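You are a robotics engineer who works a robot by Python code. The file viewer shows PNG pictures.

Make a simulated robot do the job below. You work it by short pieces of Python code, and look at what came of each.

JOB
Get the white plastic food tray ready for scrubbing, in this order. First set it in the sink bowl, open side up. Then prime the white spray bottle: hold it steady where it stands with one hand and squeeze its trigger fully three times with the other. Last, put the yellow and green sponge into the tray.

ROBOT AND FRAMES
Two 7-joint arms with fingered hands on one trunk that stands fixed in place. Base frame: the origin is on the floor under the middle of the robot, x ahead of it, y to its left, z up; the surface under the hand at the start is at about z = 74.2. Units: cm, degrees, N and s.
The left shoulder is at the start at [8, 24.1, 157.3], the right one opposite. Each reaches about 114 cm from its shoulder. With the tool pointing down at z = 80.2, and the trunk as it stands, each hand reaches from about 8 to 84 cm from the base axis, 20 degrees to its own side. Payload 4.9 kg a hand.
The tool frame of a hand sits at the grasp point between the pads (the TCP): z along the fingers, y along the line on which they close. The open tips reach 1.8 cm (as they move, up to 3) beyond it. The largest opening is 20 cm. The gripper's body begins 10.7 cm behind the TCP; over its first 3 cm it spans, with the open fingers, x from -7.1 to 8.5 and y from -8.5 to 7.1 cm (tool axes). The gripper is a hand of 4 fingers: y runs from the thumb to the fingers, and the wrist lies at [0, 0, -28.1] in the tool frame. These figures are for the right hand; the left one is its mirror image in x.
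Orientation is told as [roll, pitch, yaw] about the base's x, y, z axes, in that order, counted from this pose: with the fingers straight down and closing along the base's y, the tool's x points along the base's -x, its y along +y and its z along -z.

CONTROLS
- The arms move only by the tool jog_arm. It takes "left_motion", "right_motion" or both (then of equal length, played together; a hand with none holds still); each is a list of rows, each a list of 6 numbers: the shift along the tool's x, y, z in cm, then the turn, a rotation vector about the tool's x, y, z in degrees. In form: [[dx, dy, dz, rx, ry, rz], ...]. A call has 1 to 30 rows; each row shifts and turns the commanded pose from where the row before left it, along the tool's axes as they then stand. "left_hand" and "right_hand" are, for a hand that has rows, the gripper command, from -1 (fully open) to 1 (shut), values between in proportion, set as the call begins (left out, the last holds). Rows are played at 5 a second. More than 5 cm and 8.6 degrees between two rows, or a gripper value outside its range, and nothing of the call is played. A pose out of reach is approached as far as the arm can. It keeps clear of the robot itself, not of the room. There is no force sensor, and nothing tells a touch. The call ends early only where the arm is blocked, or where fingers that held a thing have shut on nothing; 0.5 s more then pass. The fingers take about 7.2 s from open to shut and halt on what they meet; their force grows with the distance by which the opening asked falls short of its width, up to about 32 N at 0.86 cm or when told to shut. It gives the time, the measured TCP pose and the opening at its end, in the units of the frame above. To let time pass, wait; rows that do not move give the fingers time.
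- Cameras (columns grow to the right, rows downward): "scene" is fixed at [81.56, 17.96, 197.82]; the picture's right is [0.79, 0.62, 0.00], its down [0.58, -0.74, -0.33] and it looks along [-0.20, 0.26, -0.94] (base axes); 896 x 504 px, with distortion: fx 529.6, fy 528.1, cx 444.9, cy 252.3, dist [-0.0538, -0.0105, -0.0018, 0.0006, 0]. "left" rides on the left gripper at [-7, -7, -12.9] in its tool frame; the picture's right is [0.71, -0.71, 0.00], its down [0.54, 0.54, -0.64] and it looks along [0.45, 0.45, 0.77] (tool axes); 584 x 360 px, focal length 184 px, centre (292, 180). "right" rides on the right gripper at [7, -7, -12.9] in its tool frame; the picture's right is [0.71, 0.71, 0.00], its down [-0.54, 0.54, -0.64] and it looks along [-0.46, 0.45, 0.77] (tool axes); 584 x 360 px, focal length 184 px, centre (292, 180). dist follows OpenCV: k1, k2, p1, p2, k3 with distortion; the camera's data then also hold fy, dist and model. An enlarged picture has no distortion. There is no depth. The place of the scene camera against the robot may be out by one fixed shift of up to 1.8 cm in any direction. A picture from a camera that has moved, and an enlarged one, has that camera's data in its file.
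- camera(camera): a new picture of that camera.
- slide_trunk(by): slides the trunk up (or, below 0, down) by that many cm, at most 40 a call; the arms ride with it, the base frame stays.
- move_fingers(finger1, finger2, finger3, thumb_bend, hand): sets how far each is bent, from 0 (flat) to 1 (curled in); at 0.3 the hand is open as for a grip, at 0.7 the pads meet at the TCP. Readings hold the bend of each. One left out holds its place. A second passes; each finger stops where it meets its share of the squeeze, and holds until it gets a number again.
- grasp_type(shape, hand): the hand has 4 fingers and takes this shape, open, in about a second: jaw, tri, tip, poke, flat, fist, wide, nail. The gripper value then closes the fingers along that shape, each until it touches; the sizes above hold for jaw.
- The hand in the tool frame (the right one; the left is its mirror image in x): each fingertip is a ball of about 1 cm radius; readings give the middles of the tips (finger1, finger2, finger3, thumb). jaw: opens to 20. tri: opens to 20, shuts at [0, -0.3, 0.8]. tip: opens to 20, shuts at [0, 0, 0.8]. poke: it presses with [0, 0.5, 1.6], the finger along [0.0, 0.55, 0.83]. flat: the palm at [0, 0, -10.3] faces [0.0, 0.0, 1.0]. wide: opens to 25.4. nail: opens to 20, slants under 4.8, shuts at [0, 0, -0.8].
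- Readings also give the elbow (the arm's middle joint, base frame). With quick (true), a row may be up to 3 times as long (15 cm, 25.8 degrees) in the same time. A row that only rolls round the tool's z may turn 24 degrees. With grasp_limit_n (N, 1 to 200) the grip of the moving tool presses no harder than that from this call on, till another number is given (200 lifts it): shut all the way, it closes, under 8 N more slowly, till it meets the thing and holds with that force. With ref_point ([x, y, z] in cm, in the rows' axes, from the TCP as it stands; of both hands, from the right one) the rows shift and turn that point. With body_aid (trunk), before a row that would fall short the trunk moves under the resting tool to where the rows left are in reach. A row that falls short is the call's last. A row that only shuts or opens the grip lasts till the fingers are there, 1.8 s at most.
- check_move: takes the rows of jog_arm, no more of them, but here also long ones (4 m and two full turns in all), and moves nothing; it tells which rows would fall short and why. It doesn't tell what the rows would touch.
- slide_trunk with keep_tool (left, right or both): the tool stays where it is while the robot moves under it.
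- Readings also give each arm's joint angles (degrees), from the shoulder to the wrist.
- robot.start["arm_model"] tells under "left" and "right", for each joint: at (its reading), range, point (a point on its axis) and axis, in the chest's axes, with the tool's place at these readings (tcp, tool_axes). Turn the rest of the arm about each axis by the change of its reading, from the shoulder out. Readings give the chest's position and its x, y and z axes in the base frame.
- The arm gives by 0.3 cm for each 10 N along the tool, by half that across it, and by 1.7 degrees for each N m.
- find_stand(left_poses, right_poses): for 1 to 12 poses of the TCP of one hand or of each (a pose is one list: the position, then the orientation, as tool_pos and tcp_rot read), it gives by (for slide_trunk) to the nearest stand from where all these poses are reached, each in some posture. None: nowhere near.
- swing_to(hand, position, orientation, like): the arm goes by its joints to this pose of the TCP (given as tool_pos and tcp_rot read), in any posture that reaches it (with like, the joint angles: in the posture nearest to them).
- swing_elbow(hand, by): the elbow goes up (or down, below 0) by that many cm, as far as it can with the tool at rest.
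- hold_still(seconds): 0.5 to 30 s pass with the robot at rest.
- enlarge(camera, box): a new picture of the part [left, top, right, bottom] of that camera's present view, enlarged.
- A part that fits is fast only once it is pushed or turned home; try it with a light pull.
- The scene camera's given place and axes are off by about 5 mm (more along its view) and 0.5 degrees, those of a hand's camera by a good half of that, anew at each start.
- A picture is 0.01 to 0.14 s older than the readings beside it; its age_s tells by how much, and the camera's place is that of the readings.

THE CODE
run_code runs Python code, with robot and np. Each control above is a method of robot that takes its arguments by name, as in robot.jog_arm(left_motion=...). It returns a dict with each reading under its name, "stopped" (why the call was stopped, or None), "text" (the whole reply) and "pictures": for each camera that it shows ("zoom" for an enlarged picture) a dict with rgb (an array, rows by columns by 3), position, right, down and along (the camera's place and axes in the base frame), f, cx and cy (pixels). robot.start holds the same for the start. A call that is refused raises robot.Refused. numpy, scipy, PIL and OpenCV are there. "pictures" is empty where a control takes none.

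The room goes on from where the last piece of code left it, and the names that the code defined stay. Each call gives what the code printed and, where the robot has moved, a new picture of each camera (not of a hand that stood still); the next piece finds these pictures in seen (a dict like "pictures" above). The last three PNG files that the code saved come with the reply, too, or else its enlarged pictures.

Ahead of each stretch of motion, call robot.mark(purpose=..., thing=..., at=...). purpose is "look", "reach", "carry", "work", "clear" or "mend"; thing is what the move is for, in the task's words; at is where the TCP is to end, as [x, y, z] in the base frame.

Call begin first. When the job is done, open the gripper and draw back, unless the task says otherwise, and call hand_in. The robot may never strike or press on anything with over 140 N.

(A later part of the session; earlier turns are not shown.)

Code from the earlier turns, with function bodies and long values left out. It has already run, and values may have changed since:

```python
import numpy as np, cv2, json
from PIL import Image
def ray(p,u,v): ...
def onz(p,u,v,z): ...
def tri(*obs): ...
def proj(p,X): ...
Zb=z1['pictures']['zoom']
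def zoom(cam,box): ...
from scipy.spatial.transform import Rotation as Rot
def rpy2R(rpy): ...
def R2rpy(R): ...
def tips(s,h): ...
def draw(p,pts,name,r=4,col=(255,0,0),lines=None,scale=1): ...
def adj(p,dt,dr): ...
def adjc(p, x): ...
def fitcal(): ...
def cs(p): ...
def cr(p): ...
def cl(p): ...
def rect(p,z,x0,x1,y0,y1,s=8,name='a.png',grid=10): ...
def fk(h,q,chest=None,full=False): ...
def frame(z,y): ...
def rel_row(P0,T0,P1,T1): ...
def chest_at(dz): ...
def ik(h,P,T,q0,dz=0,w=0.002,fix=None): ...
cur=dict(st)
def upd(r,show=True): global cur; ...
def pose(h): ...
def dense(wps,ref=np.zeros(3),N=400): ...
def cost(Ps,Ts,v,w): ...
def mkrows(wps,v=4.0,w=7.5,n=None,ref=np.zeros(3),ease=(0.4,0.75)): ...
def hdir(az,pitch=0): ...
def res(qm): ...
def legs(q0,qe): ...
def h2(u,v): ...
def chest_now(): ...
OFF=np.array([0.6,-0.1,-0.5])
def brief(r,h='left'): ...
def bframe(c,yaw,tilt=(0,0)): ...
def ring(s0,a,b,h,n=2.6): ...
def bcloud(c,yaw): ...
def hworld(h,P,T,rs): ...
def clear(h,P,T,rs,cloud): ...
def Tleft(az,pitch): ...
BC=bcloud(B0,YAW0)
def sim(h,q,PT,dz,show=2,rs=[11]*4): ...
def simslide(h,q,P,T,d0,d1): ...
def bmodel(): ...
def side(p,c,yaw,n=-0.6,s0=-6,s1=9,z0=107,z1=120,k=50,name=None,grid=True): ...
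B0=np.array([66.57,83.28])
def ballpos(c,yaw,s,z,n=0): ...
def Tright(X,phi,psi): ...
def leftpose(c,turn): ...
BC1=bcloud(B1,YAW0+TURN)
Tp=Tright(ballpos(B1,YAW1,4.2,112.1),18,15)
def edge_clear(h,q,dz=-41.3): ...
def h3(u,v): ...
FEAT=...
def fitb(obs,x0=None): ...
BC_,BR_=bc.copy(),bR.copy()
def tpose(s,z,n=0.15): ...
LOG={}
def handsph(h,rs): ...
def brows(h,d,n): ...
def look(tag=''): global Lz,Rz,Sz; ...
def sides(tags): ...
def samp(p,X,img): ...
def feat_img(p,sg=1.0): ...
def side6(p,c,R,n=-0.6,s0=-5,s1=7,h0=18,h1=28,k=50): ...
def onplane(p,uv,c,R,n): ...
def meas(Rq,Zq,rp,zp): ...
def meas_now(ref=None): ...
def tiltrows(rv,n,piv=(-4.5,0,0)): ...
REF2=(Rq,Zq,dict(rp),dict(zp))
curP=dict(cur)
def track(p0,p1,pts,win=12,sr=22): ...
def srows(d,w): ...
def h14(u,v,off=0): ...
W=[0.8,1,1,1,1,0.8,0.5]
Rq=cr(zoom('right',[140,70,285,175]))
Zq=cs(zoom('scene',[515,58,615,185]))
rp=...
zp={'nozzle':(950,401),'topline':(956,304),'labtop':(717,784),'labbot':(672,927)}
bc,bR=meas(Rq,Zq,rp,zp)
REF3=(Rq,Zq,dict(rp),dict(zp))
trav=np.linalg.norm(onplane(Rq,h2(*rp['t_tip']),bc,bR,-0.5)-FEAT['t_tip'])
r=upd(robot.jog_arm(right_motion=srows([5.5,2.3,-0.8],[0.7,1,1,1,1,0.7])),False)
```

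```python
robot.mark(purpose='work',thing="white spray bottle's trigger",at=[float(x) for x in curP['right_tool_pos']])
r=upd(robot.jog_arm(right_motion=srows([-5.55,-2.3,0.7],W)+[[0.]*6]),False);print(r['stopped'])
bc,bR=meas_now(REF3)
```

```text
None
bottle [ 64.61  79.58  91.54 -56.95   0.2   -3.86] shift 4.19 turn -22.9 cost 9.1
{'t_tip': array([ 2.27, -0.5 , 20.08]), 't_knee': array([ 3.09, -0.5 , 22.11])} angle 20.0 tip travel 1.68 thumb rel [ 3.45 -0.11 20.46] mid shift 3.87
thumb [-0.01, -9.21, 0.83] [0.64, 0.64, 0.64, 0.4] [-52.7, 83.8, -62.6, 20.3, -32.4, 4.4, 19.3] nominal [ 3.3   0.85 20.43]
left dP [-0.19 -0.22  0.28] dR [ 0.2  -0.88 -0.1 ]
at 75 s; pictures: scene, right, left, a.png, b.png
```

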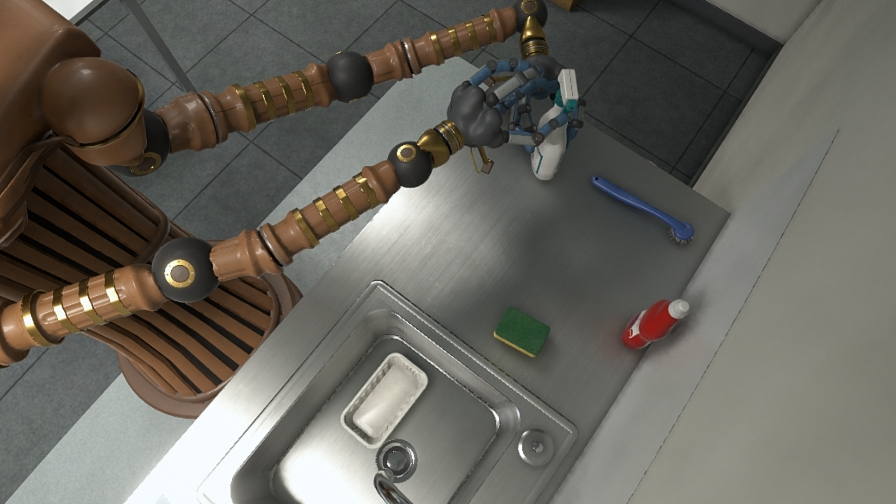

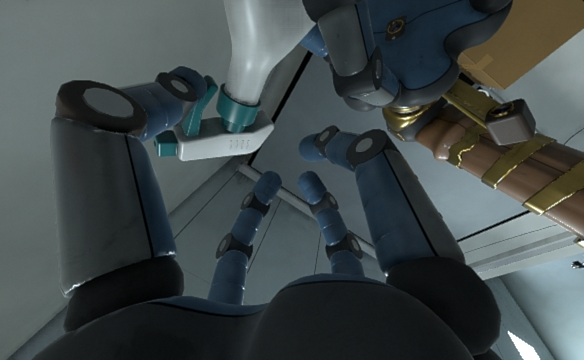

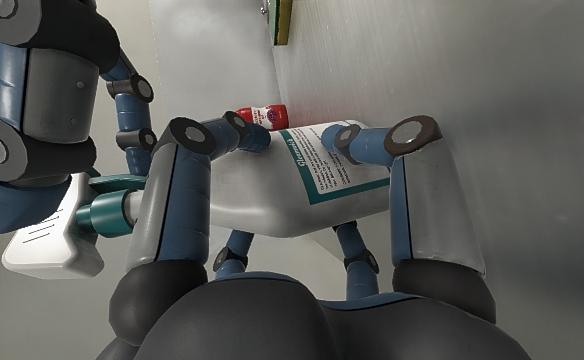

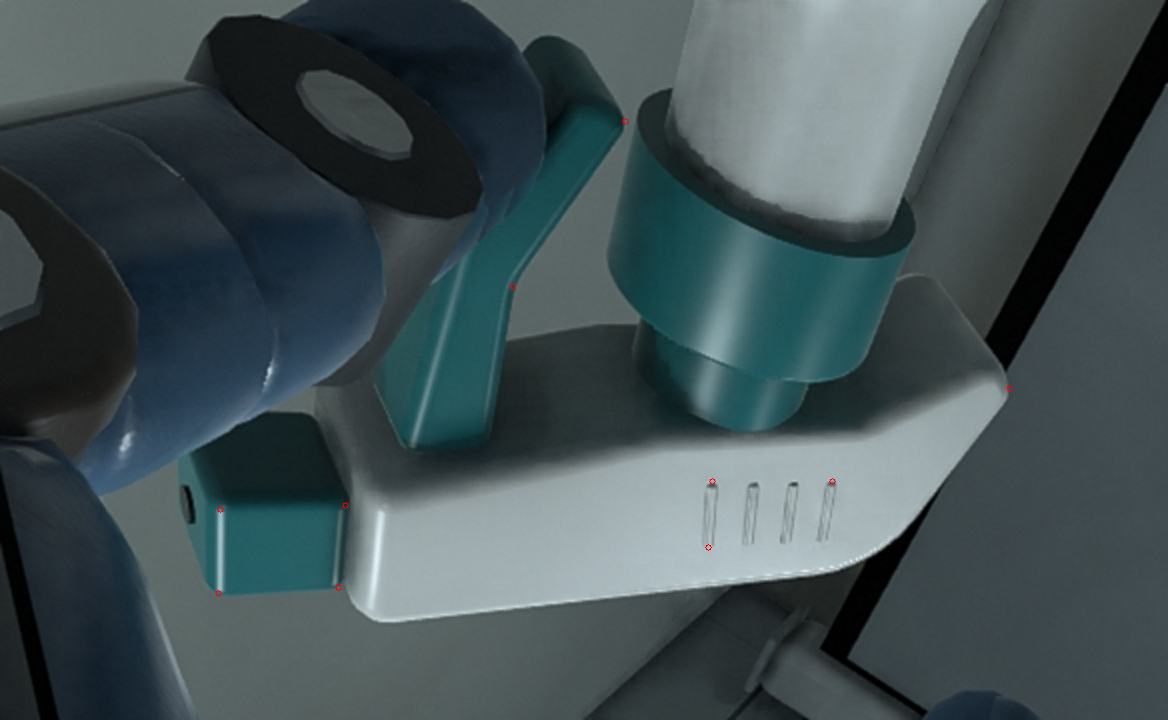

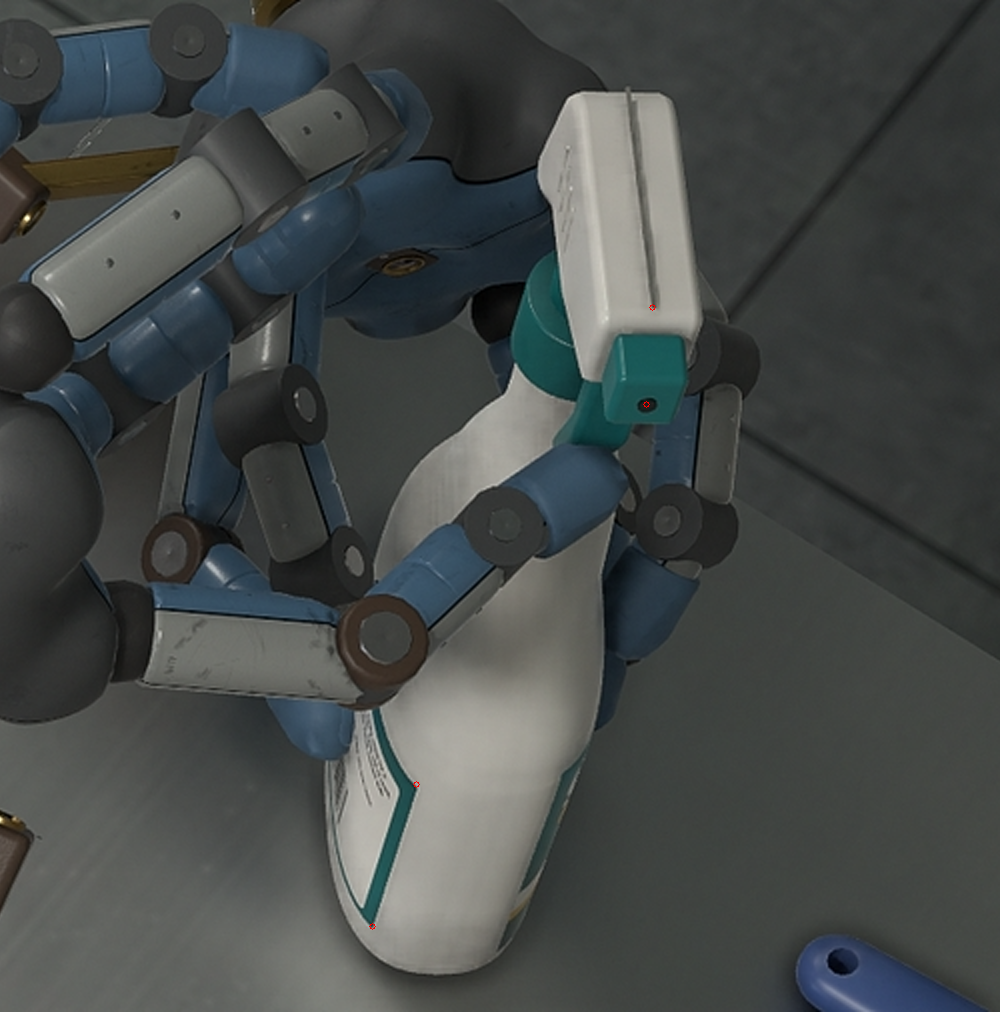

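```python
Pr,Tr=pose('right'); q=np.array(cur['right_joint angles'])
OFR=Pr-fk('right',q,chest_at(-41.3))[0]
Prel=np.array(LOG['rel2'][3]['right_tool_pos'])
Pback=np.array([56.5,62,116.])
rowsOut=mkrows([(Prel,Tp),(Prel+BR_@[1.5,-1.2,0.1],Tp),(Pback,Tp)],v=3.5,ease=(0.35,0.7))
for P,T in zip(*mkrows.last):
    q,e=ik('right',P-OFR,T,q,dz=-41.3); print(P,q.round(),edge_clear('right',q),clear('right',P,T,[2.5,2.5,2.5,7.7],BC1))
Tw=frame(hdir(55),hdir(145))
mkrows([(Pback+[0,0,25],Tp),(np.array([60,-12,142.]),Tw)],v=4.6)
for i,(P,T) in enumerate(zip(*mkrows.last)):
    q,e=ik('right',P-OFR,T,q,dz=-16.3)
    if i%3==0: print(P,q.round(),edge_clear('right',q,-16.3))
```

```text
[ 60.74  76.02 113.82] [-46.  83. -66.  25. -32.   7.  22.] (15.6, array([ 36. ,  10.7, 112.2])) (0.1, 102.6)
[ 60.66  75.   113.88] [-42.  83. -73.  33. -30.   3.  27.] (15.4, array([ 38.4,   8.6, 112. ])) (0.9, 102.7)
[ 60.38  72.97 114.05] [-36.  85. -81.  43. -25.  -2.  30.] (15.6, array([ 41.6,   5.3, 112.5])) (2.5, 102.9)
[ 59.77  70.13 114.38] [-30.  87. -87.  55. -21.  -8.  31.] (16.7, array([ 44.7,   1.6, 113.6])) (5.1, 103.2)
[ 58.93  67.35 114.81] [-25.  88. -90.  64. -18. -12.  31.] (17.2, array([ 46.8,  -1.7, 114.7])) (7.5, 103.6)
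[ 57.86  64.68 115.34] [-20.  90. -92.  72. -16. -16.  31.] (17.7, array([ 48.4,  -4.6, 115.8])) (9.9, 104.1)
[ 56.98  62.88 115.77] [-18.  91. -93.  77. -14. -18.  31.] (18.1, array([ 49.2,  -6.5, 116.6])) (11.7, 104.6)
[ 56.5  62.  116. ] [-17.  92. -93.  79. -14. -19.  31.] (18.4, array([ 49.6,  -7.4, 117.1])) (12.7, 104.8)
[ 56.5  62.  141. ] [-17.  92. -93.  79. -14. -19.  31.] (43.4, array([ 49.6,  -7.4, 142.1]))
[ 56.96  52.24 141.13] [ -4.  95. -95.  96. -11. -27.  30.] (43.8, array([ 52.1, -16.5, 144.5]))
[ 57.61  38.62 141.32] [ 12.  98. -96. 115. -11. -33.  28.] (44.4, array([ 52.1, -29.2, 147.2]))
[ 58.25  25.   141.5 ] [ 29. 101. -95. 129. -12. -34.  27.] (44.9, array([ 48.3, -42.1, 148.9]))
[ 58.89  11.38 141.68] [ 49. 101. -93. 138. -15. -28.  27.] (45.2, array([ 40. , -54.6, 149. ]))
[ 59.54  -2.24 141.87] [ 70.  97. -91. 141. -20. -15.  26.] (45.5, array([ 27.3, -64.3, 146.4]))
[ 60. -12. 142.] [ 83.  92. -89. 140. -22.  -2.  25.] (45.7, array([ 17.6, -67.9, 143. ]))
at 75 s; pictures: none, as the robot has not moved
```

```python
robot.mark(purpose='clear',thing="white spray bottle's trigger",at=[float(x) for x in Pback])
r=upd(robot.jog_arm(right_motion=srows([5.55,2.3,-0.7],[0.7,1,1,1,1,1])+rowsOut),False);brief(r,'right'); print(edge_clear('right',r['right_joint angles']))
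if not r['stopped']:
    P0,T0=pose('left'); Rt=Rot.from_euler('z',22.8,degrees=True).as_matrix(); c=np.array([64.64,79.6,0])
    P1=np.r_[B0,0]+Rt@(P0-c); T1=Rt@T0
    rows=mkrows([(P0,T0),(P1,T1)],n=8,ref=[0,0,0.85])
    robot.mark(purpose='carry',thing='white spray bottle',at=[float(x) for x in P1])
    r=upd(robot.jog_arm(left_motion=rows),False);brief(r)
    Zq=cs(zoom('scene',[520,55,660,195])); Image.fromarray(np.hstack([Zb['rgb'][:,200:650],Zq['rgb'][:,200:650]])).save('a.png')
```

```text
79.2
  None
  tool_pos=[56.48, 61.93, 116.09]
  tcp_rot=[101.0, -74.8, -23.8]
  opening=6.6
  bend=[0.64, 0.64, 0.64, 0.45]
  fingertips=[[2.45, 0.07, 0.71], [-0.01, 2.47, 0.8], [-2.51, -0.01, 0.77], [0.01, -7.71, 0.88]]
  joint angles=[-16.8, 93.2, -95.2, 79.2, -17.7, -20.3, 36.8]
  elbow=[49.86, -7.38, 117.95]
  [0.46, 0.48, 115.82]
(18.3, array([ 49.5,  -7.2, 118.2]))
81.2
  None
  tool_pos=[66.03, 82.96, 99.29]
  tcp_rot=[67.6, -42.6, -96.9]
  opening=7.82
  bend=[0.57, 0.55, 0.53, 0.55]
  fingertips=[[-4.28, -0.07, 0.61], [0.27, 4.77, 0.69], [5.31, 0.19, 0.65], [0.0, -4.34, 0.56]]
  joint angles=[83.3, 57.4, -37.5, 65.8, 100.1, -77.7, -16.9]
  elbow=[15.07, 63.03, 94.76]
  [0.43, 0.43, 116.05]
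at 81 s; pictures: scene, right, left, a.png
```

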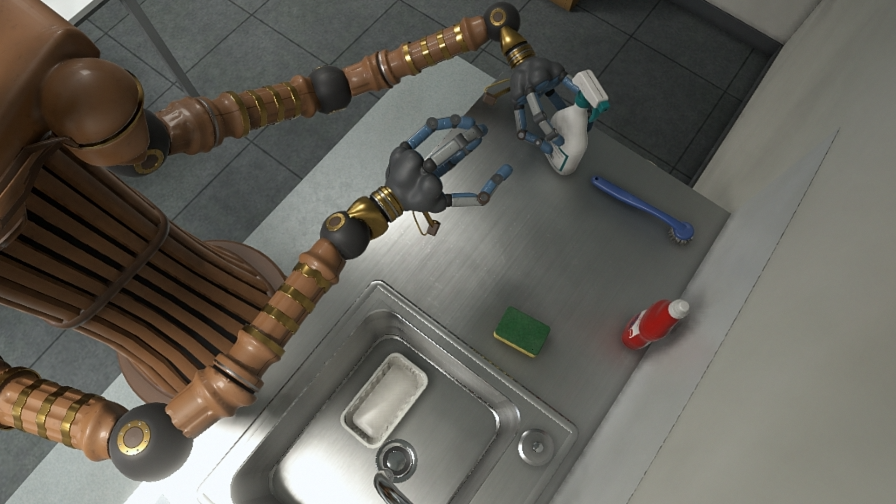

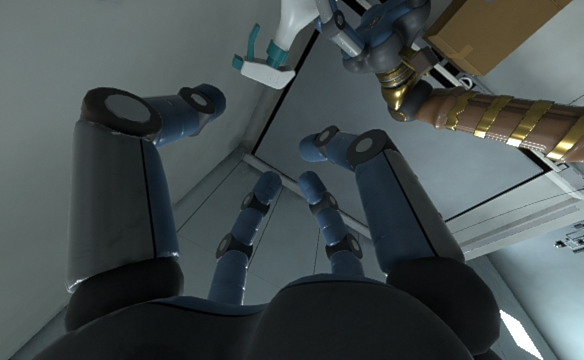

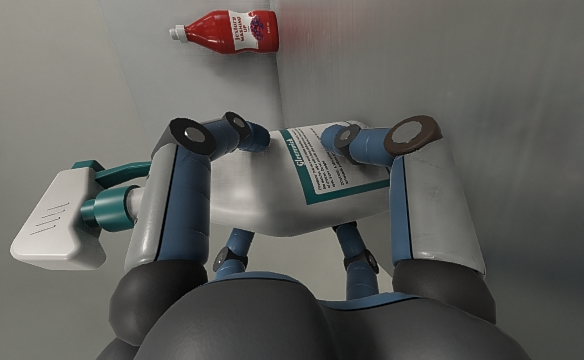

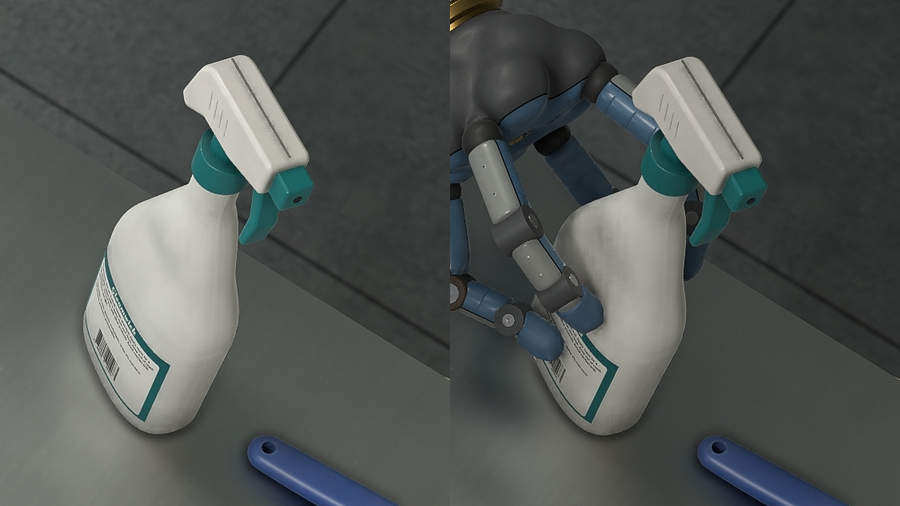

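```python
P0,T0=pose('left');Pr,Tr=pose('right')
Zt2=cs(zoom('scene',[320,335,450,460])); rect(Zt2,77.35,54,80,4,32,28,'a.png',2)
Zsp=cs(zoom('scene',[480,295,565,368])); rect(Zsp,94.3,75,90,37,52,40,'b.png',1)
def simall(h,q,PT,dz,rs,step=2):
    for i,(P,T) in enumerate(zip(*PT)):
        q,e=ik(h,P-OFF,T,q,dz=dz)
        if i%step==0 or i==len(PT[0])-1: print(P,clear(h,P,T,rs,BC),q.round(),round(e,2),edge_clear(h,q,dz))
    return q
Pm,Tmid=np.array([54,66,104.]),Tleft(-25,76)
wpsA=[(P0,T0),(P0-9.5*hdir(-33)+[0,0.2,1.0],T0),(np.array([52.8,85.5,101.6]),Tleft(-22,29)),(np.array([51,78,103]),Tleft(-23,51)),(Pm,Tmid)]
rowsRb=mkrows([(Pr,Tr),(np.array([60,-10,117.]),Tw)],v=4.5); PTR=mkrows.last
rowsA=mkrows(wpsA,n=len(rowsRb)); print(len(rowsA),np.abs(np.array(rowsA)).max(0))
q=simall('left',np.array(cur['left_joint angles']),mkrows.last,-41.3,[7.75]*4)
simall('right',np.array(cur['right_joint angles']),PTR,-41.3,[11]*4,3)
q=simslide('left',q,Pm,Tmid,-41.3,-13.3)
Tsp=rpy2R([0,0,-82.5]); Tin=rpy2R([0,0,-180])
mkrows([(Pm,Tmid),(np.array([80,46,103]),Tsp),(np.array([82.4,44.3,94]),Tsp)]); q=simall('left',q,mkrows.last,-13.3,[7.75]*4,3)
mkrows([(np.array([82.4,44.3,94]),Tsp),(np.array([81,42,100]),rpy2R([0,0,-95])),(np.array([67.8,19,97]),rpy2R([0,0,-172])),(np.array([67.6,17.8,77.3]),Tin)]); q=simall('left',q,mkrows.last,-13.3,[7.75]*4,3)
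print(robot.check_move(left_motion=rowsA,right_motion=rowsRb)['text'])
```

```text
18 [2.51 1.4  2.54 3.55 3.52 0.35]
[66.03 82.96 99.29] (0.6, 92.6) [ 83.  58. -37.  65. 100. -78. -17.] 0.0 (10.1, array([15.1, 63.1, 95. ]))
[64.04 85.17 99.46] (1.1, 92.8) [ 84.  59. -37.  61. 101. -80. -19.] 0.0 (11.2, array([14.6, 63.8, 96.1]))
[ 59.81  88.03 100.  ] (2.3, 93.3) [ 86.  61. -36.  58. 103. -84. -22.] 0.0 (13.5, array([13. , 64.6, 97.4]))
[ 55.03  87.38 100.92] (5.4, 94.4) [ 92.  61. -38.  66. 100. -88. -16.] 0.0 (18.6, array([ 9.3, 64.9, 97.3]))
[ 52.36  84.62 101.85] (5.2, 95.6) [ 96.  62. -41.  76.  96. -91.  -7.] 0.0 (22.8, array([ 6.6, 65.2, 98. ]))
[ 51.35  81.46 102.5 ] (4.5, 96.7) [ 97.  65. -45.  83.  92. -95.   0.] 0.0 (25.0, array([ 5.6, 65.8, 99.6]))
[ 51.    77.78 103.03] (5.0, 97.8) [ 97.  68. -48.  90.  90. -99.   8.] 0.0 (26.2, array([  5.6,  66.6, 101.7]))
[ 51.53  73.56 103.47] (6.8, 98.9) [  96.   72.  -52.   95.   88. -104.   15.] 0.0 (26.7, array([  6.9,  67.4, 104.4]))
[ 52.93  68.78 103.84] (9.3, 100.1) [  92.   76.  -55.   99.   87. -108.   23.] 0.0 (26.4, array([ 10. ,  68.1, 107.4]))
[ 54.  66. 104.] (11.1, 100.7) [  89.   78.  -57.  100.   87. -111.   28.] 0.0 (26.0, array([ 12.4,  68.2, 109.2]))
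[ 56.5   61.89 116.09] (18.4, 104.2) [-18.  93. -95.  78. -17. -20.  37.] 0.0 (18.3, array([ 49.3,  -6.7, 118.2]))
[ 56.96  52.41 116.21] (27.1, 104.3) [ -6.  97. -98.  95. -14. -28.  35.] 0.0 (18.8, array([ 51.7, -15.5, 121.1]))
[ 57.61  39.18 116.38] (39.2, 104.4) [ 10. 101. -98. 114. -13. -35.  34.] 0.0 (19.3, array([ 51.9, -27.5, 124.3]))
[ 58.25  25.94 116.55] (51.8, 104.5) [ 27. 104. -97. 128. -15. -36.  33.] 0.0 (19.8, array([ 48.7, -39.9, 126.3]))
[ 58.89  12.71 116.71] (63.2, 104.6) [ 45. 104. -95. 137. -19. -32.  33.] 0.0 (20.2, array([ 41.4, -52.2, 126.7]))
[ 59.54  -0.52 116.88] (75.0, 104.7) [ 66. 101. -93. 142. -24. -20.  33.] 0.0 (20.5, array([ 29.7, -62.5, 124.2]))
[ 60. -10. 117.] (83.5, 104.8) [ 80.  95. -90. 141. -28.  -8.  32.] 0.0 (20.6, array([ 20.1, -67.2, 120.2]))
slide [ 96.  58. -76. 101.  67. -95.  18.] 3.207115403412562e-05
[ 54.  66. 104.] (11.1, 100.7) [ 96.  58. -76. 101.  67. -95.  18.] 0.0 (32.4, array([  7.6,  62.8, 121.3]))
[ 60.39  61.03 103.98] (12.6, 100.9) [ 86.  60. -76.  99.  65. -95.  23.] 0.0 (31.3, array([ 14.3,  62.9, 122.5]))
[ 69.31  54.1  103.83] (15.8, 101.1) [ 71.  63. -76.  90.  65. -95.  27.] 0.0 (30.7, array([ 24.9,  61. , 125. ]))
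[ 78.28  47.26 103.27] (23.2, 101.1) [ 53.  69. -75.  73.  66. -95.  25.] 0.0 (32.2, array([ 36.2,  55.3, 128.7]))
[82.21 44.42 95.49] (26.6, 93.5) [ 44.  67. -77.  59.  64. -88.  20.] 0.0 (27.2, array([ 40.6,  49.9, 127.2]))
[82.4 44.3 94. ] (26.8, 92.0) [ 43.  66. -77.  57.  63. -87.  19.] 0.0 (25.7, array([ 40.8,  49.3, 126.7]))
[82.4 44.3 94. ] (26.8, 92.0) [ 43.  66. -77.  57.  63. -87.  19.] 0.0 (25.7, array([ 40.8,  49.3, 126.7]))
[ 80.74  41.57 100.  ] (29.9, 98.0) [ 46.  69. -78.  68.  66. -92.  12.] 0.0 (31.7, array([ 39.9,  51.6, 128.6]))
[76.51 34.49 99.73] (37.2, 97.7) [ 49.  67. -82.  82.  66. -94.   2.] 0.0 (30.5, array([ 38.5,  52.4, 127.3]))
[71.58 26.09 98.96] (44.6, 97.0) [ 48.  66. -87.  93.  67. -94.  -8.] 0.0 (29.6, array([ 38.4,  51.9, 126.3]))
[68.2  19.97 97.65] (49.0, 95.7) [ 46.  66. -91.  99.  67. -92. -21.] 0.0 (29.3, array([ 39.5,  50.6, 126.1]))
[67.65 18.14 89.74] (50.4, 87.7) [ 44.  63. -97.  94.  63. -86. -33.] 0.0 (21.4, array([ 39.3,  48.7, 123.4]))
[67.6  17.81 78.88] (51.0, 76.9) [  41.   57. -102.   83.   58.  -76.  -40.] 0.0 (10.6, array([ 38.5,  45.7, 119.3]))
[67.6 17.8 77.3] (51.3, 75.3) [  41.   57. -102.   81.   58.  -75.  -41.] 0.0 (9.0, array([ 38.4,  45.1, 118.7]))
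every row is in reach
left fingertips at the last pose, as now bent (base frame): [[55.5, 62.2, 103.9], [58.5, 68.2, 103.9], [52.7, 71.2, 102.3], [50.3, 64.7, 102.4]]
right fingertips at the last pose, as now bent (base frame): [[60.4, -9.4, 114.2], [58.4, -7.9, 116.7], [60.4, -9.4, 119.2], [66.8, -13.7, 116.7]]
at 81 s; pictures: scene, a.png, b.png
```

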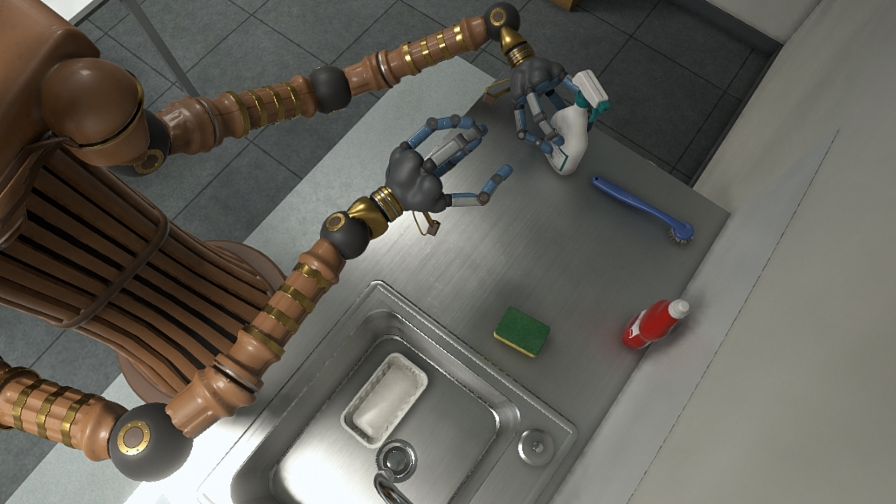

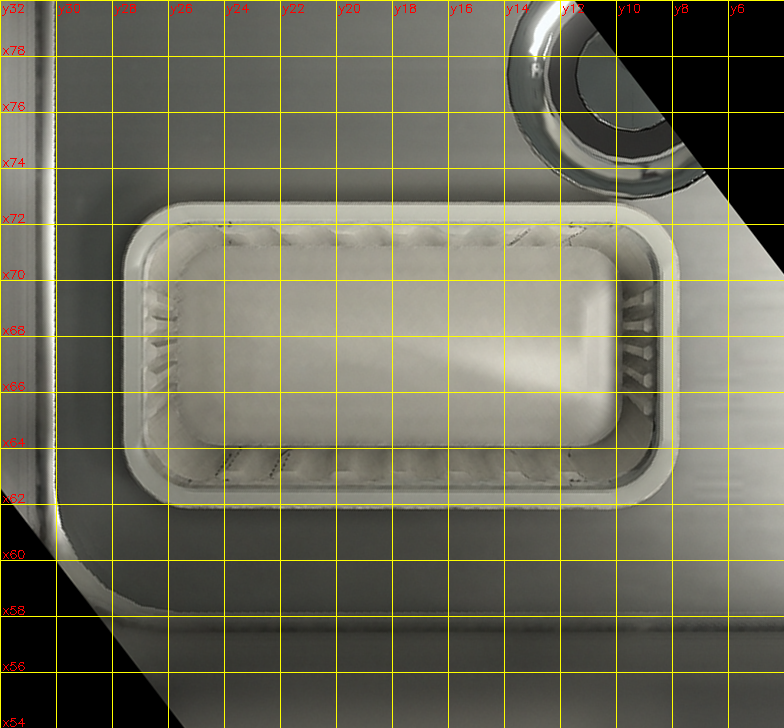

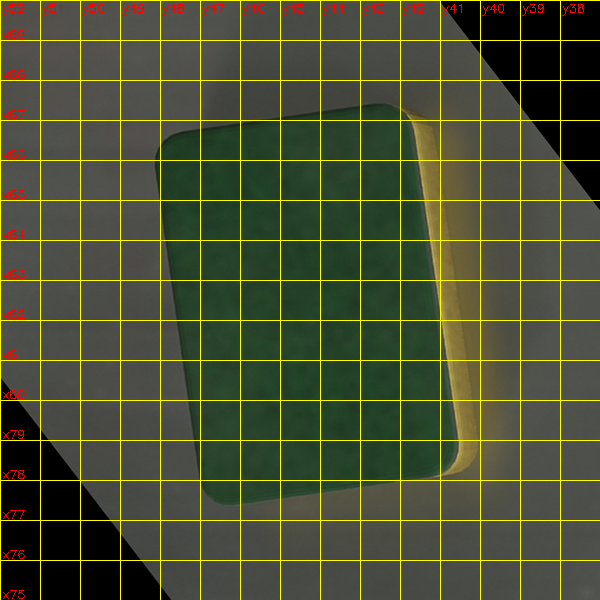

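```python
robot.mark(purpose='clear',thing='white spray bottle',at=[54,66,104])
r=upd(robot.jog_arm(left_motion=[[0]*6],left_hand=-0.36),False);brief(r)
if r['left_opening']<13: r=upd(robot.jog_arm(left_motion=[[0]*6]*2),False);brief(r)
P0,T0=pose('left')
Pm,Tmid=np.array([54,66,104.]),Tleft(-25,69)
wpsA=[(P0,T0),(P0-9.5*hdir(-34)+[0,0.3,0.9],T0),(np.array([52.8,85.5,101.6]),Tleft(-22,28)),(np.array([51,78,103]),Tleft(-23,48)),(Pm,Tmid)]
rowsA=mkrows(wpsA,n=len(rowsRb))
# straight out along the bottle's axis first
rowsA1=mkrows(wpsA[:2],n=5,ease=()); rowsA2=mkrows(wpsA[1:],n=len(rowsRb)-5,ease=(0.6,)); rowsA=rowsA1+rowsA2
print([clear('left',P,T,[7.75]*4,BC) for P,T in zip(*mkrows.last)])
c=robot.check_move(left_motion=rowsA,right_motion=rowsRb)['text'];print(c)
if c.startswith('every') and r['left_opening']>13 and min(clear('left',P,T,[7.75]*4,BC)[0] for P,T in zip(*mkrows.last))>2.5:
    r=upd(robot.jog_arm(left_motion=rowsA,right_motion=rowsRb,right_hand=-1))
```

```text
83.5
  None
  tool_pos=[66.0, 83.37, 99.1]
  tcp_rot=[66.8, -42.3, -96.1]
  opening=13.65
  bend=[0.43, 0.43, 0.43, 0.43]
  fingertips=[[-7.82, 0.0, 0.76], [0.05, 7.79, 0.7], [7.78, -0.06, 0.77], [-0.03, -7.81, 0.81]]
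  joint angles=[83.3, 57.7, -37.7, 65.7, 99.6, -77.7, -16.6]
  elbow=[15.3, 63.38, 94.74]
  [0.47, 0.48, 116.05]
[(3.5, 93.3), (4.7, 93.7), (5.5, 94.4), (5.6, 95.1), (5.2, 95.7), (4.8, 96.2), (4.7, 96.8), (4.9, 97.3), (5.4, 97.8), (6.4, 98.4), (7.7, 98.9), (9.0, 99.4), (10.3, 99.8), (11.1, 100.1)]
every row is in reach
left fingertips at the last pose, as now bent (base frame): [[56.6, 58.7, 105.3], [61.3, 68.7, 105.3], [51.9, 73.0, 101.3], [47.3, 63.0, 101.3]]
right fingertips at the last pose, as now bent (base frame): [[60.4, -9.4, 114.2], [58.4, -7.9, 116.7], [60.4, -9.4, 119.2], [66.8, -13.7, 116.7]]
time: 88.1
left_tool_pos: [54.09, 66.02, 104.01]
left_tcp_rot: [15.2, -15.0, -72.0]
left_opening: 13.65
left_shape: jaw
left_bend: [0.43, 0.43, 0.43, 0.43]
left_fingertips: [[-7.82, 0.0, 0.76], [0.05, 7.79, 0.7], [7.78, -0.06, 0.77], [-0.03, -7.81, 0.81]]
left_joint angles: [92.5, 77.0, -58.1, 102.1, 90.2, -103.5, 26.7]
left_elbow: [9.68, 68.29, 108.16]
right_tool_pos: [59.96, -10.01, 116.7]
right_tcp_rot: [132.2, -89.7, -77.0]
right_opening: 19.93
right_shape: jaw
right_bend: [0.3, 0.3, 0.3, 0.3]
right_fingertips: [[11.01, 0.0, 0.76], [-0.02, 11.0, 0.83], [-10.99, -0.01, 0.74], [-0.03, -11.04, 0.87]]
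right_joint angles: [79.7, 93.9, -90.6, 140.9, -29.9, -7.0, 32.1]
right_elbow: [20.24, -66.93, 118.89]
left joints allow a turn about the tool's z of: [190.0, -140.0]
right joints allow a turn about the tool's z of: [260.0, -260.0]
trunk travel left (down, up): [-17.8, 66.2]
chest position: [0.33, 0.18, 116.04]
chest axes: [[1.0, -0.0002, -0.0027], [0.0002, 1.0, -0.0009], [0.0027, 0.0009, 1.0]]
at 88 s; pictures: scene, right, left
```

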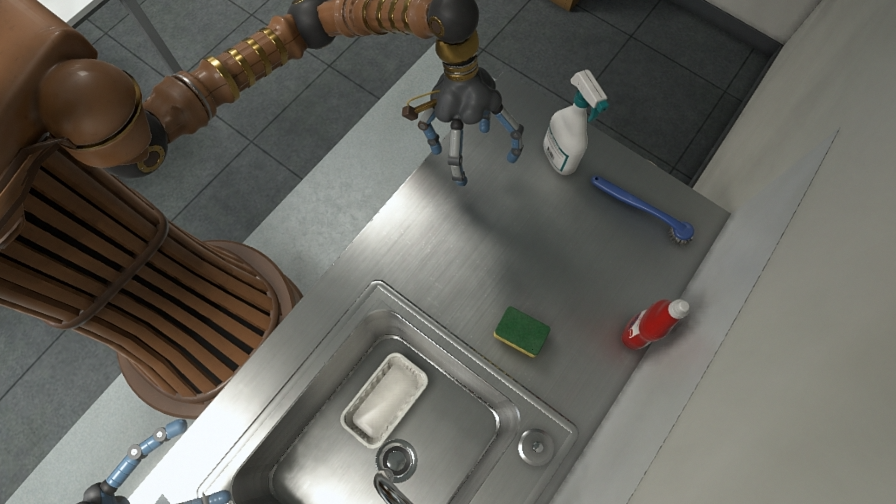

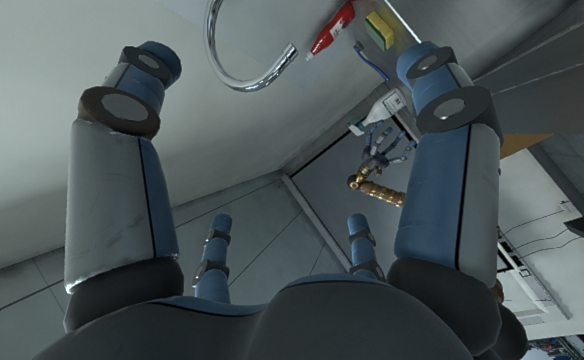

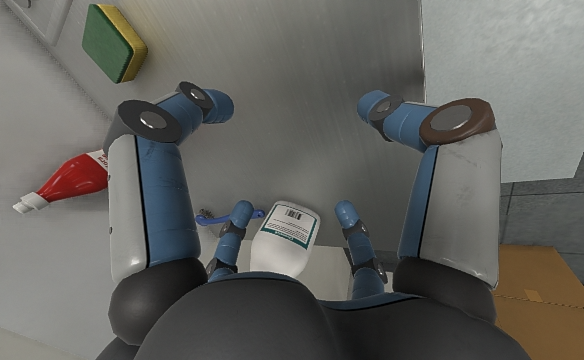

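```python
Lsp=cl(zoom('left',[60,0,180,90])); rect(Lsp,94.3,75,90,37,52,40,'a.png',1)
Psp=np.array([82.4,44.45,93.75]); Tsp=rpy2R([0,0,-81.8])
robot.mark(purpose='reach',thing='yellow and green sponge',at=[float(x) for x in Psp])
r=upd(robot.slide_trunk(by=30,keep_tool='left'),False);brief(r)
P0,T0=pose('left')
rows=mkrows([(P0,T0),(np.array([79.5,46.6,102]),Tsp),(Psp+[0,0,4.5],Tsp),(Psp,Tsp)],v=4,ease=(0.3,0.5,0.8))
q=np.array(cur['left_joint angles']); ec=[]
for P,T in zip(*mkrows.last): q,e=ik('left',P-OFF,T,q,dz=-11.3); ec.append(edge_clear('left',q,-11.3)[0])
c=robot.check_move(left_motion=rows)['text'];print(c,min(ec))
if not r['stopped'] and c.startswith('every') and min(ec)>15:
    r=upd(robot.jog_arm(left_motion=rows,grasp_limit_n=8),False);brief(r)
    rect(cl(robot.camera(camera='left')['pictures']['left']),94.3,75,90,37,52,40,'b.png',1)
```

```text
93.0
  None
  tool_pos=[54.09, 65.93, 103.97]
  tcp_rot=[15.2, -15.0, -72.0]
  opening=13.65
  bend=[0.43, 0.43, 0.43, 0.43]
  fingertips=[[-7.82, 0.0, 0.76], [0.05, 7.79, 0.7], [7.78, -0.06, 0.77], [-0.03, -7.81, 0.81]]
  joint angles=[100.6, 55.2, -78.6, 101.3, 68.1, -87.7, 13.7]
  elbow=[4.94, 61.27, 121.18]
  [0.28, 0.08, 146.33]
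every row is in reach
left fingertips at the last pose, as now bent (base frame): [[83.5, 36.8, 92.9], [90.1, 45.7, 92.9], [81.3, 52.3, 92.9], [74.7, 43.4, 92.9]] 25.4
97.0
  None
  tool_pos=[82.37, 44.63, 93.67]
  tcp_rot=[-0.1, 0.3, -82.0]
  opening=13.65
  bend=[0.43, 0.43, 0.43, 0.43]
  fingertips=[[-7.82, 0.0, 0.76], [0.05, 7.79, 0.7], [7.78, -0.06, 0.77], [-0.03, -7.81, 0.81]]
  joint angles=[42.4, 65.6, -79.4, 54.5, 63.8, -83.9, 19.4]
  elbow=[41.08, 48.91, 128.23]
  [0.53, -0.02, 145.99]
at 97 s; pictures: scene, right, left, a.png, b.png
```

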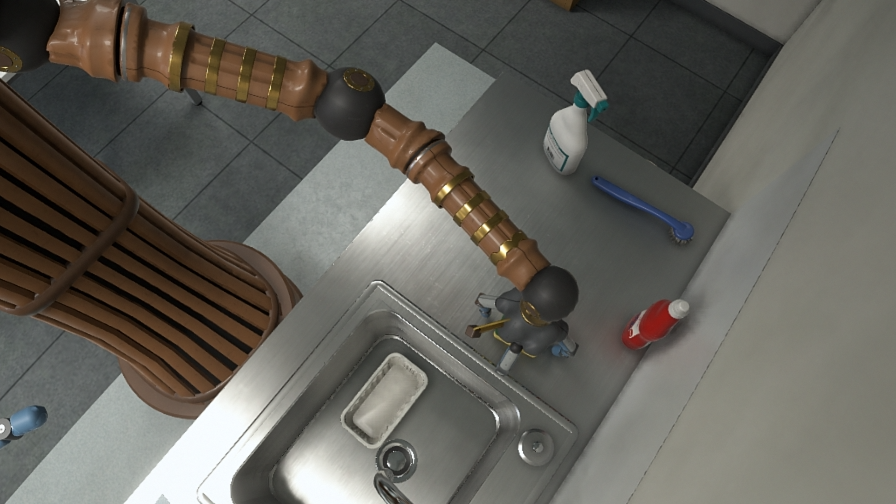

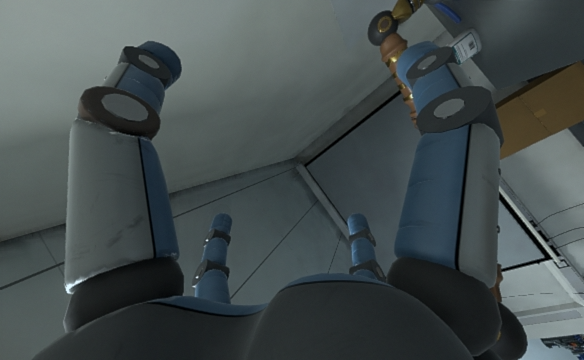

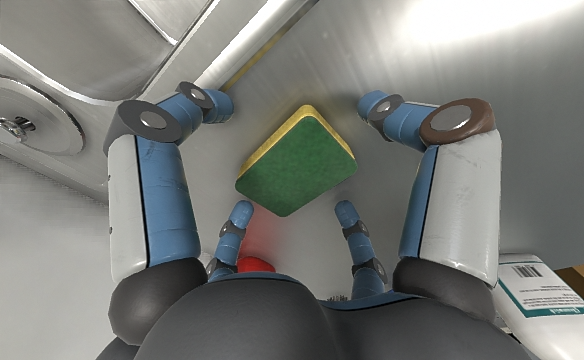

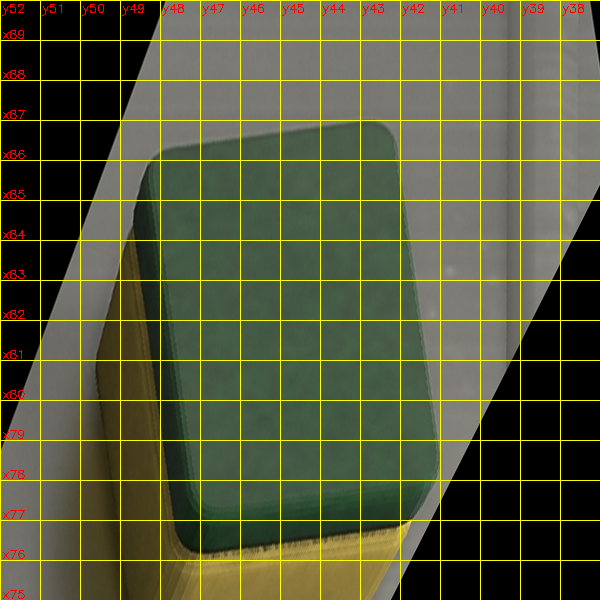

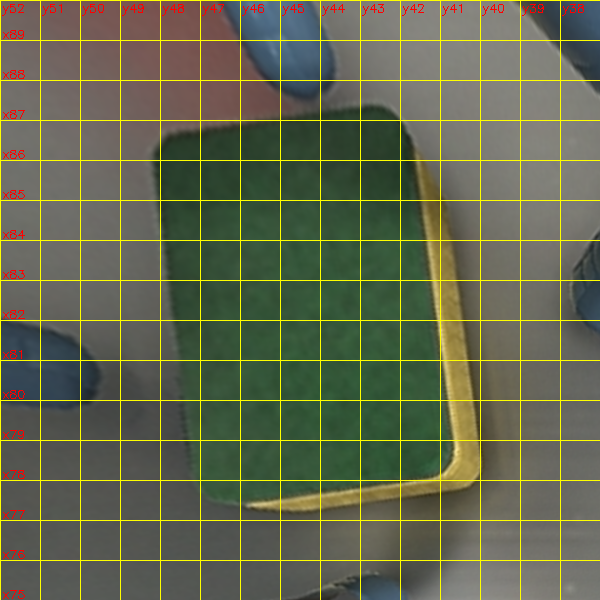

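```python
r=upd(robot.move_fingers(finger2=0.57,thumb_bend=0.57,hand='left'),False);brief(r)
```

```text
98.3
  None
  tool_pos=[82.35, 44.65, 93.7]
  tcp_rot=[-0.1, 0.3, -82.0]
  opening=7.96
  bend=[0.43, 0.48, 0.43, 0.53]
  fingertips=[[-7.82, 0.0, 0.76], [0.02, 6.42, 0.9], [7.78, -0.06, 0.77], [-0.01, -5.34, 0.91]]
  joint angles=[42.4, 65.6, -79.4, 54.5, 63.8, -83.9, 19.4]
  elbow=[40.9, 48.85, 128.51]
  [0.53, -0.02, 145.99]
at 99 s; pictures: scene, left
```

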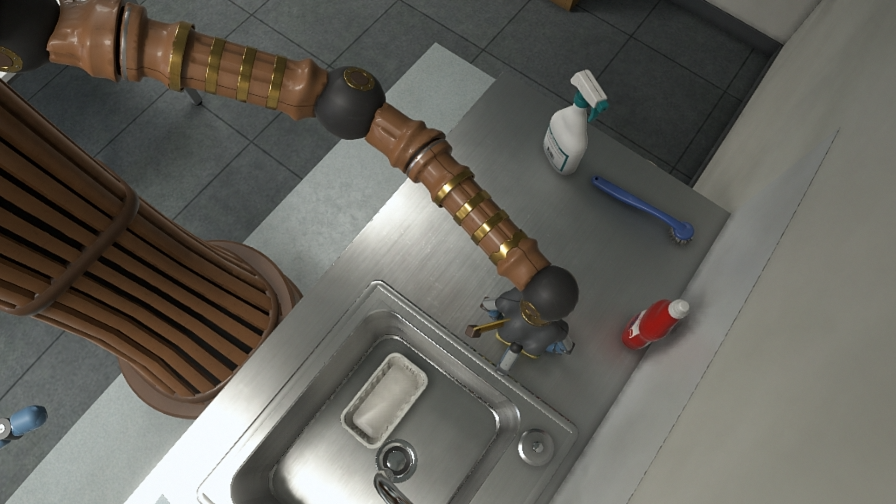

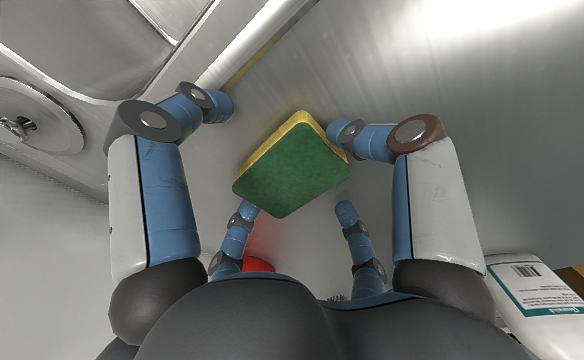

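```python
Lp=seen['left']; P0,T0=pose('left')
robot.mark(purpose='carry',thing='yellow and green sponge',at=[67.4,18.2,77.1])
r=upd(robot.jog_arm(left_motion=[[0.]*6]*2+mkrows([(P0,T0),(P0+[-0.3,-0.4,3.5],T0)],v=1.6)),False);brief(r)
```

```text
100.4
  None
  tool_pos=[82.24, 44.15, 97.12]
  tcp_rot=[-0.1, 0.3, -82.0]
  opening=7.6
  bend=[0.43, 0.52, 0.43, 0.56]
  fingertips=[[-7.82, 0.0, 0.76], [0.02, 5.45, 0.88], [7.78, -0.06, 0.77], [-0.04, -4.72, 0.88]]
  joint angles=[43.9, 66.8, -78.3, 59.1, 63.9, -87.4, 21.5]
  elbow=[40.49, 49.94, 129.12]
  [0.53, -0.02, 145.99]
at 100 s; pictures: scene, left
```

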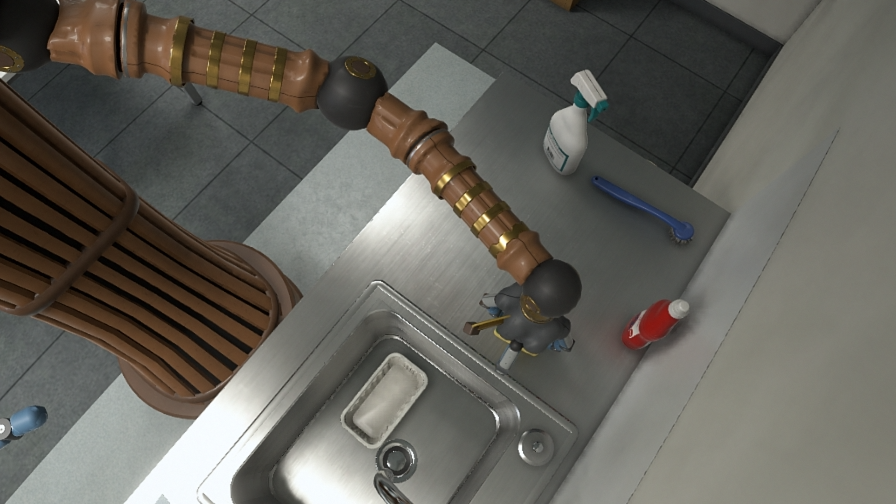

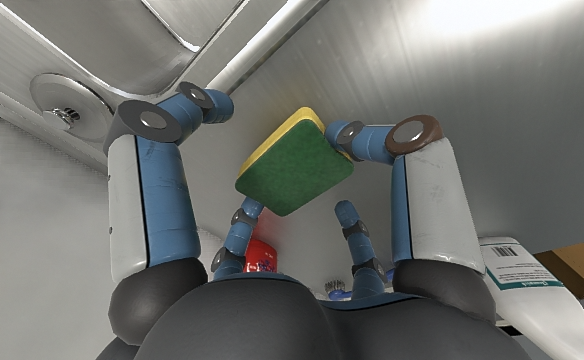

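```python
Lhold=seen['left']; curH=dict(cur)
a=np.linspace(0,np.pi,20); FAU=np.vstack([np.stack([87.5-9.5*np.cos(a),np.full(20,9.1),111.5+9.5*np.sin(a)],1),[[78,9.1,z] for z in np.arange(103.5,112,1.)],[[97.3,9.1,z] for z in np.arange(92,112,1.)]])
P0,T0=pose('left'); Tin=rpy2R([0,0,-180]); Pin=np.array([67.55,17.9,82.0])
rows=mkrows([(P0,T0),(np.array([78.5,38.5,99.3]),rpy2R([0,0,-103])),(np.array([69,21.5,96.5]),rpy2R([0,0,-168])),(np.array([67.7,18.3,90]),Tin),(Pin,Tin)],v=3.3,w=7.5,ease=(0.3,0.5,0.8))
q=np.array(cur['left_joint angles']); ec=[];fc=[]
for P,T in zip(*mkrows.last):
    q,e=ik('left',P-OFF,T,q,dz=-11.3); ec.append(edge_clear('left',q,-11.3)[0]); fc.append(clear('left',P,T,[7.8,5.4,7.8,4.7],FAU)[0]-1.3)
c=robot.check_move(left_motion=rows)['text'];print(c,min(ec),min(fc),len(rows))
if c.startswith('every') and min(ec)>8 and min(fc)>2.5:
    robot.mark(purpose='carry',thing='yellow and green sponge',at=[67.55,17.9,77.0])
    r=upd(robot.jog_arm(left_motion=rows),False);brief(r)
    Lx=cl(robot.camera(camera='left')['pictures']['left'])
    rect(Lx,77.2,54,80,4,32,28,'a.png',2); rect(Lx,r['left_tool_pos'][2]+0.6,54,80,4,32,28,'b.png',2)
```

```text
every row is in reach
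left fingertips at the last pose, as now bent (base frame): [[59.8, 17.8, 81.2], [67.6, 12.4, 81.1], [75.4, 17.9, 81.2], [67.6, 22.5, 81.1]] 13.7 5.1000000000000005 20
105.1
  None
  tool_pos=[67.57, 17.77, 82.11]
  tcp_rot=[-0.1, -0.2, -179.9]
  opening=7.59
  bend=[0.43, 0.53, 0.43, 0.55]
  fingertips=[[-7.82, 0.0, 0.76], [0.01, 5.1, 0.89], [7.78, -0.06, 0.77], [-0.04, -4.72, 0.88]]
  joint angles=[41.5, 58.5, -102.1, 84.5, 58.8, -76.8, -39.7]
  elbow=[38.91, 46.11, 121.89]
  [0.62, -0.09, 145.92]
at 105 s; pictures: scene, right, left, a.png, b.png
```

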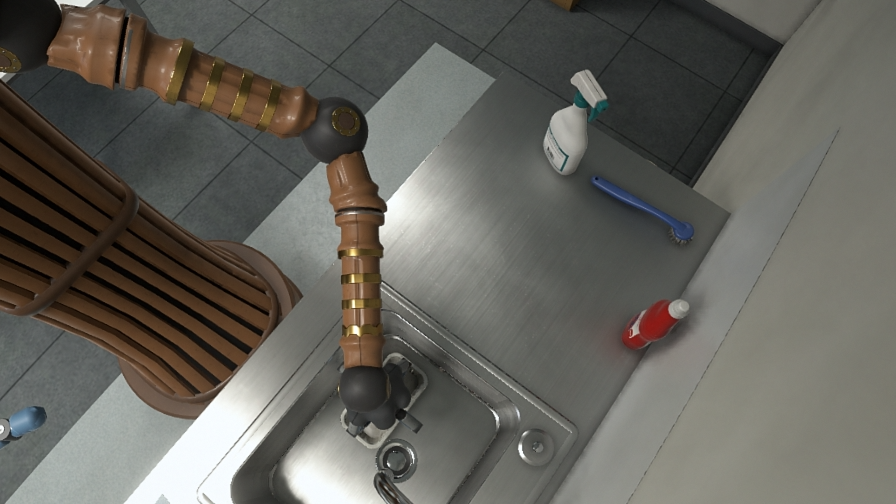

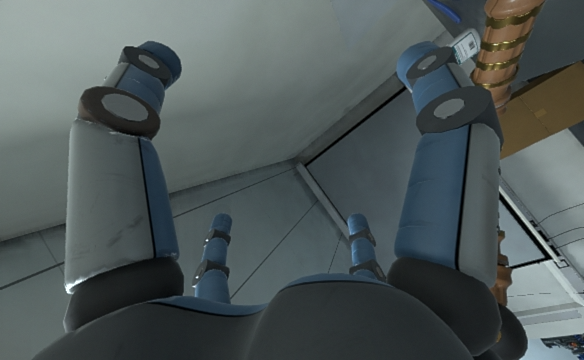

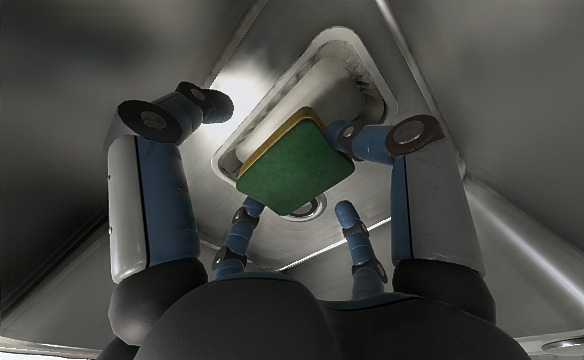

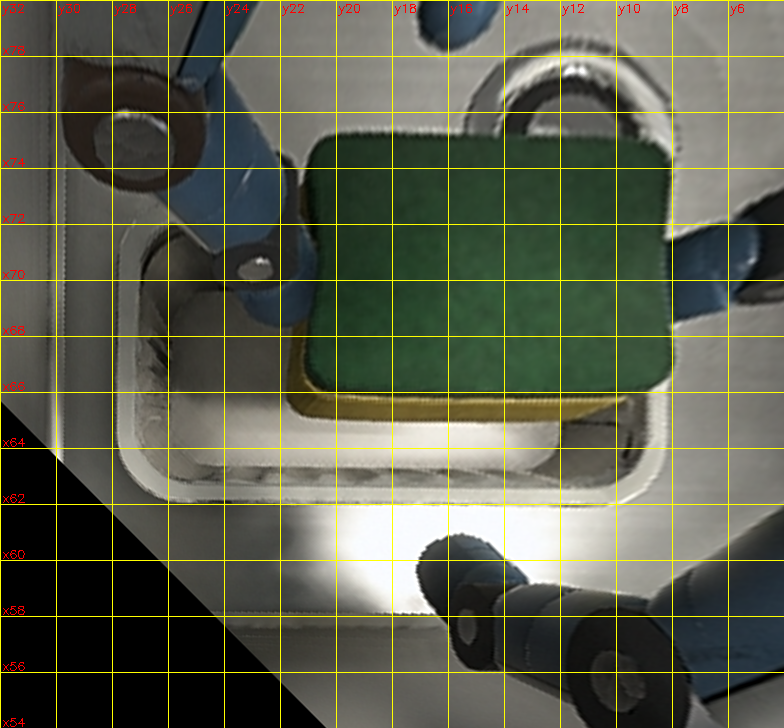

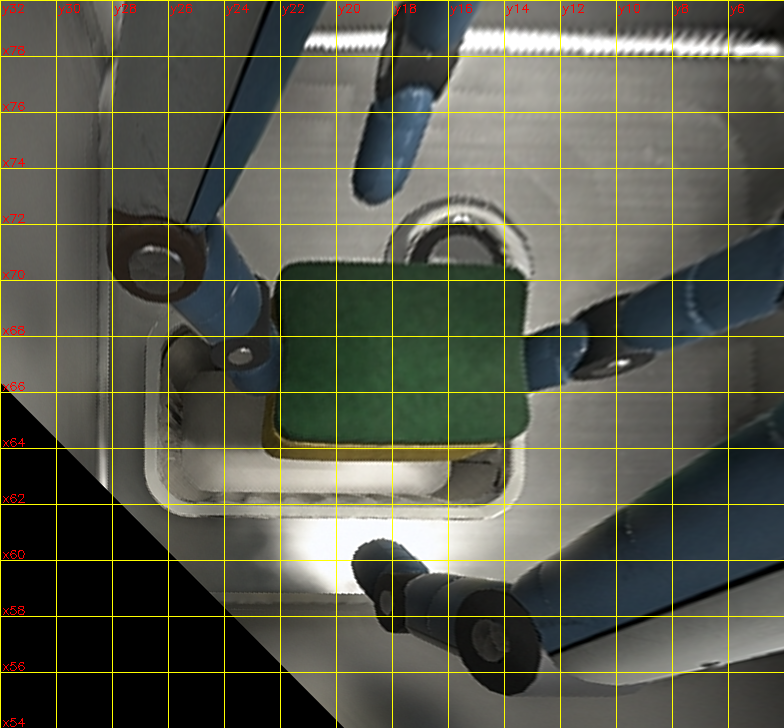

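```python
P0,T0=pose('left')
robot.mark(purpose='carry',thing='yellow and green sponge',at=[67.6,17.85,76.95])
r=upd(robot.jog_arm(left_motion=mkrows([(P0,T0),(np.array([67.6,17.85,76.95]),Tin)],v=1.3)),False);brief(r)
if not r['stopped']:
    robot.mark(purpose='clear',thing='yellow and green sponge',at=[55,32,112])
    r=upd(robot.move_fingers(finger2=0.48,thumb_bend=0.48,hand='left'),False);brief(r)
```

```text
106.7
  None
  tool_pos=[67.6, 17.97, 76.93]
  tcp_rot=[-0.1, 0.3, -179.8]
  opening=7.59
  bend=[0.43, 0.53, 0.43, 0.55]
  fingertips=[[-7.82, 0.0, 0.76], [0.01, 5.1, 0.89], [7.78, -0.06, 0.77], [0.0, -4.8, 0.89]]
  joint angles=[39.7, 55.5, -103.5, 78.0, 56.8, -71.8, -41.9]
  elbow=[38.59, 44.17, 119.91]
  [0.65, -0.23, 146.19]
107.9
  None
  tool_pos=[67.6, 17.98, 76.91]
  tcp_rot=[-0.1, 0.3, -179.8]
  opening=8.55
  bend=[0.43, 0.49, 0.43, 0.48]
  fingertips=[[-7.82, 0.0, 0.76], [-0.02, 6.18, 0.9], [7.78, -0.06, 0.77], [-0.03, -6.42, 0.89]]
  joint angles=[39.8, 55.5, -103.6, 78.1, 56.7, -71.8, -41.8]
  elbow=[38.59, 44.17, 119.91]
  [0.66, -0.22, 146.19]
at 108 s; pictures: scene, left
```

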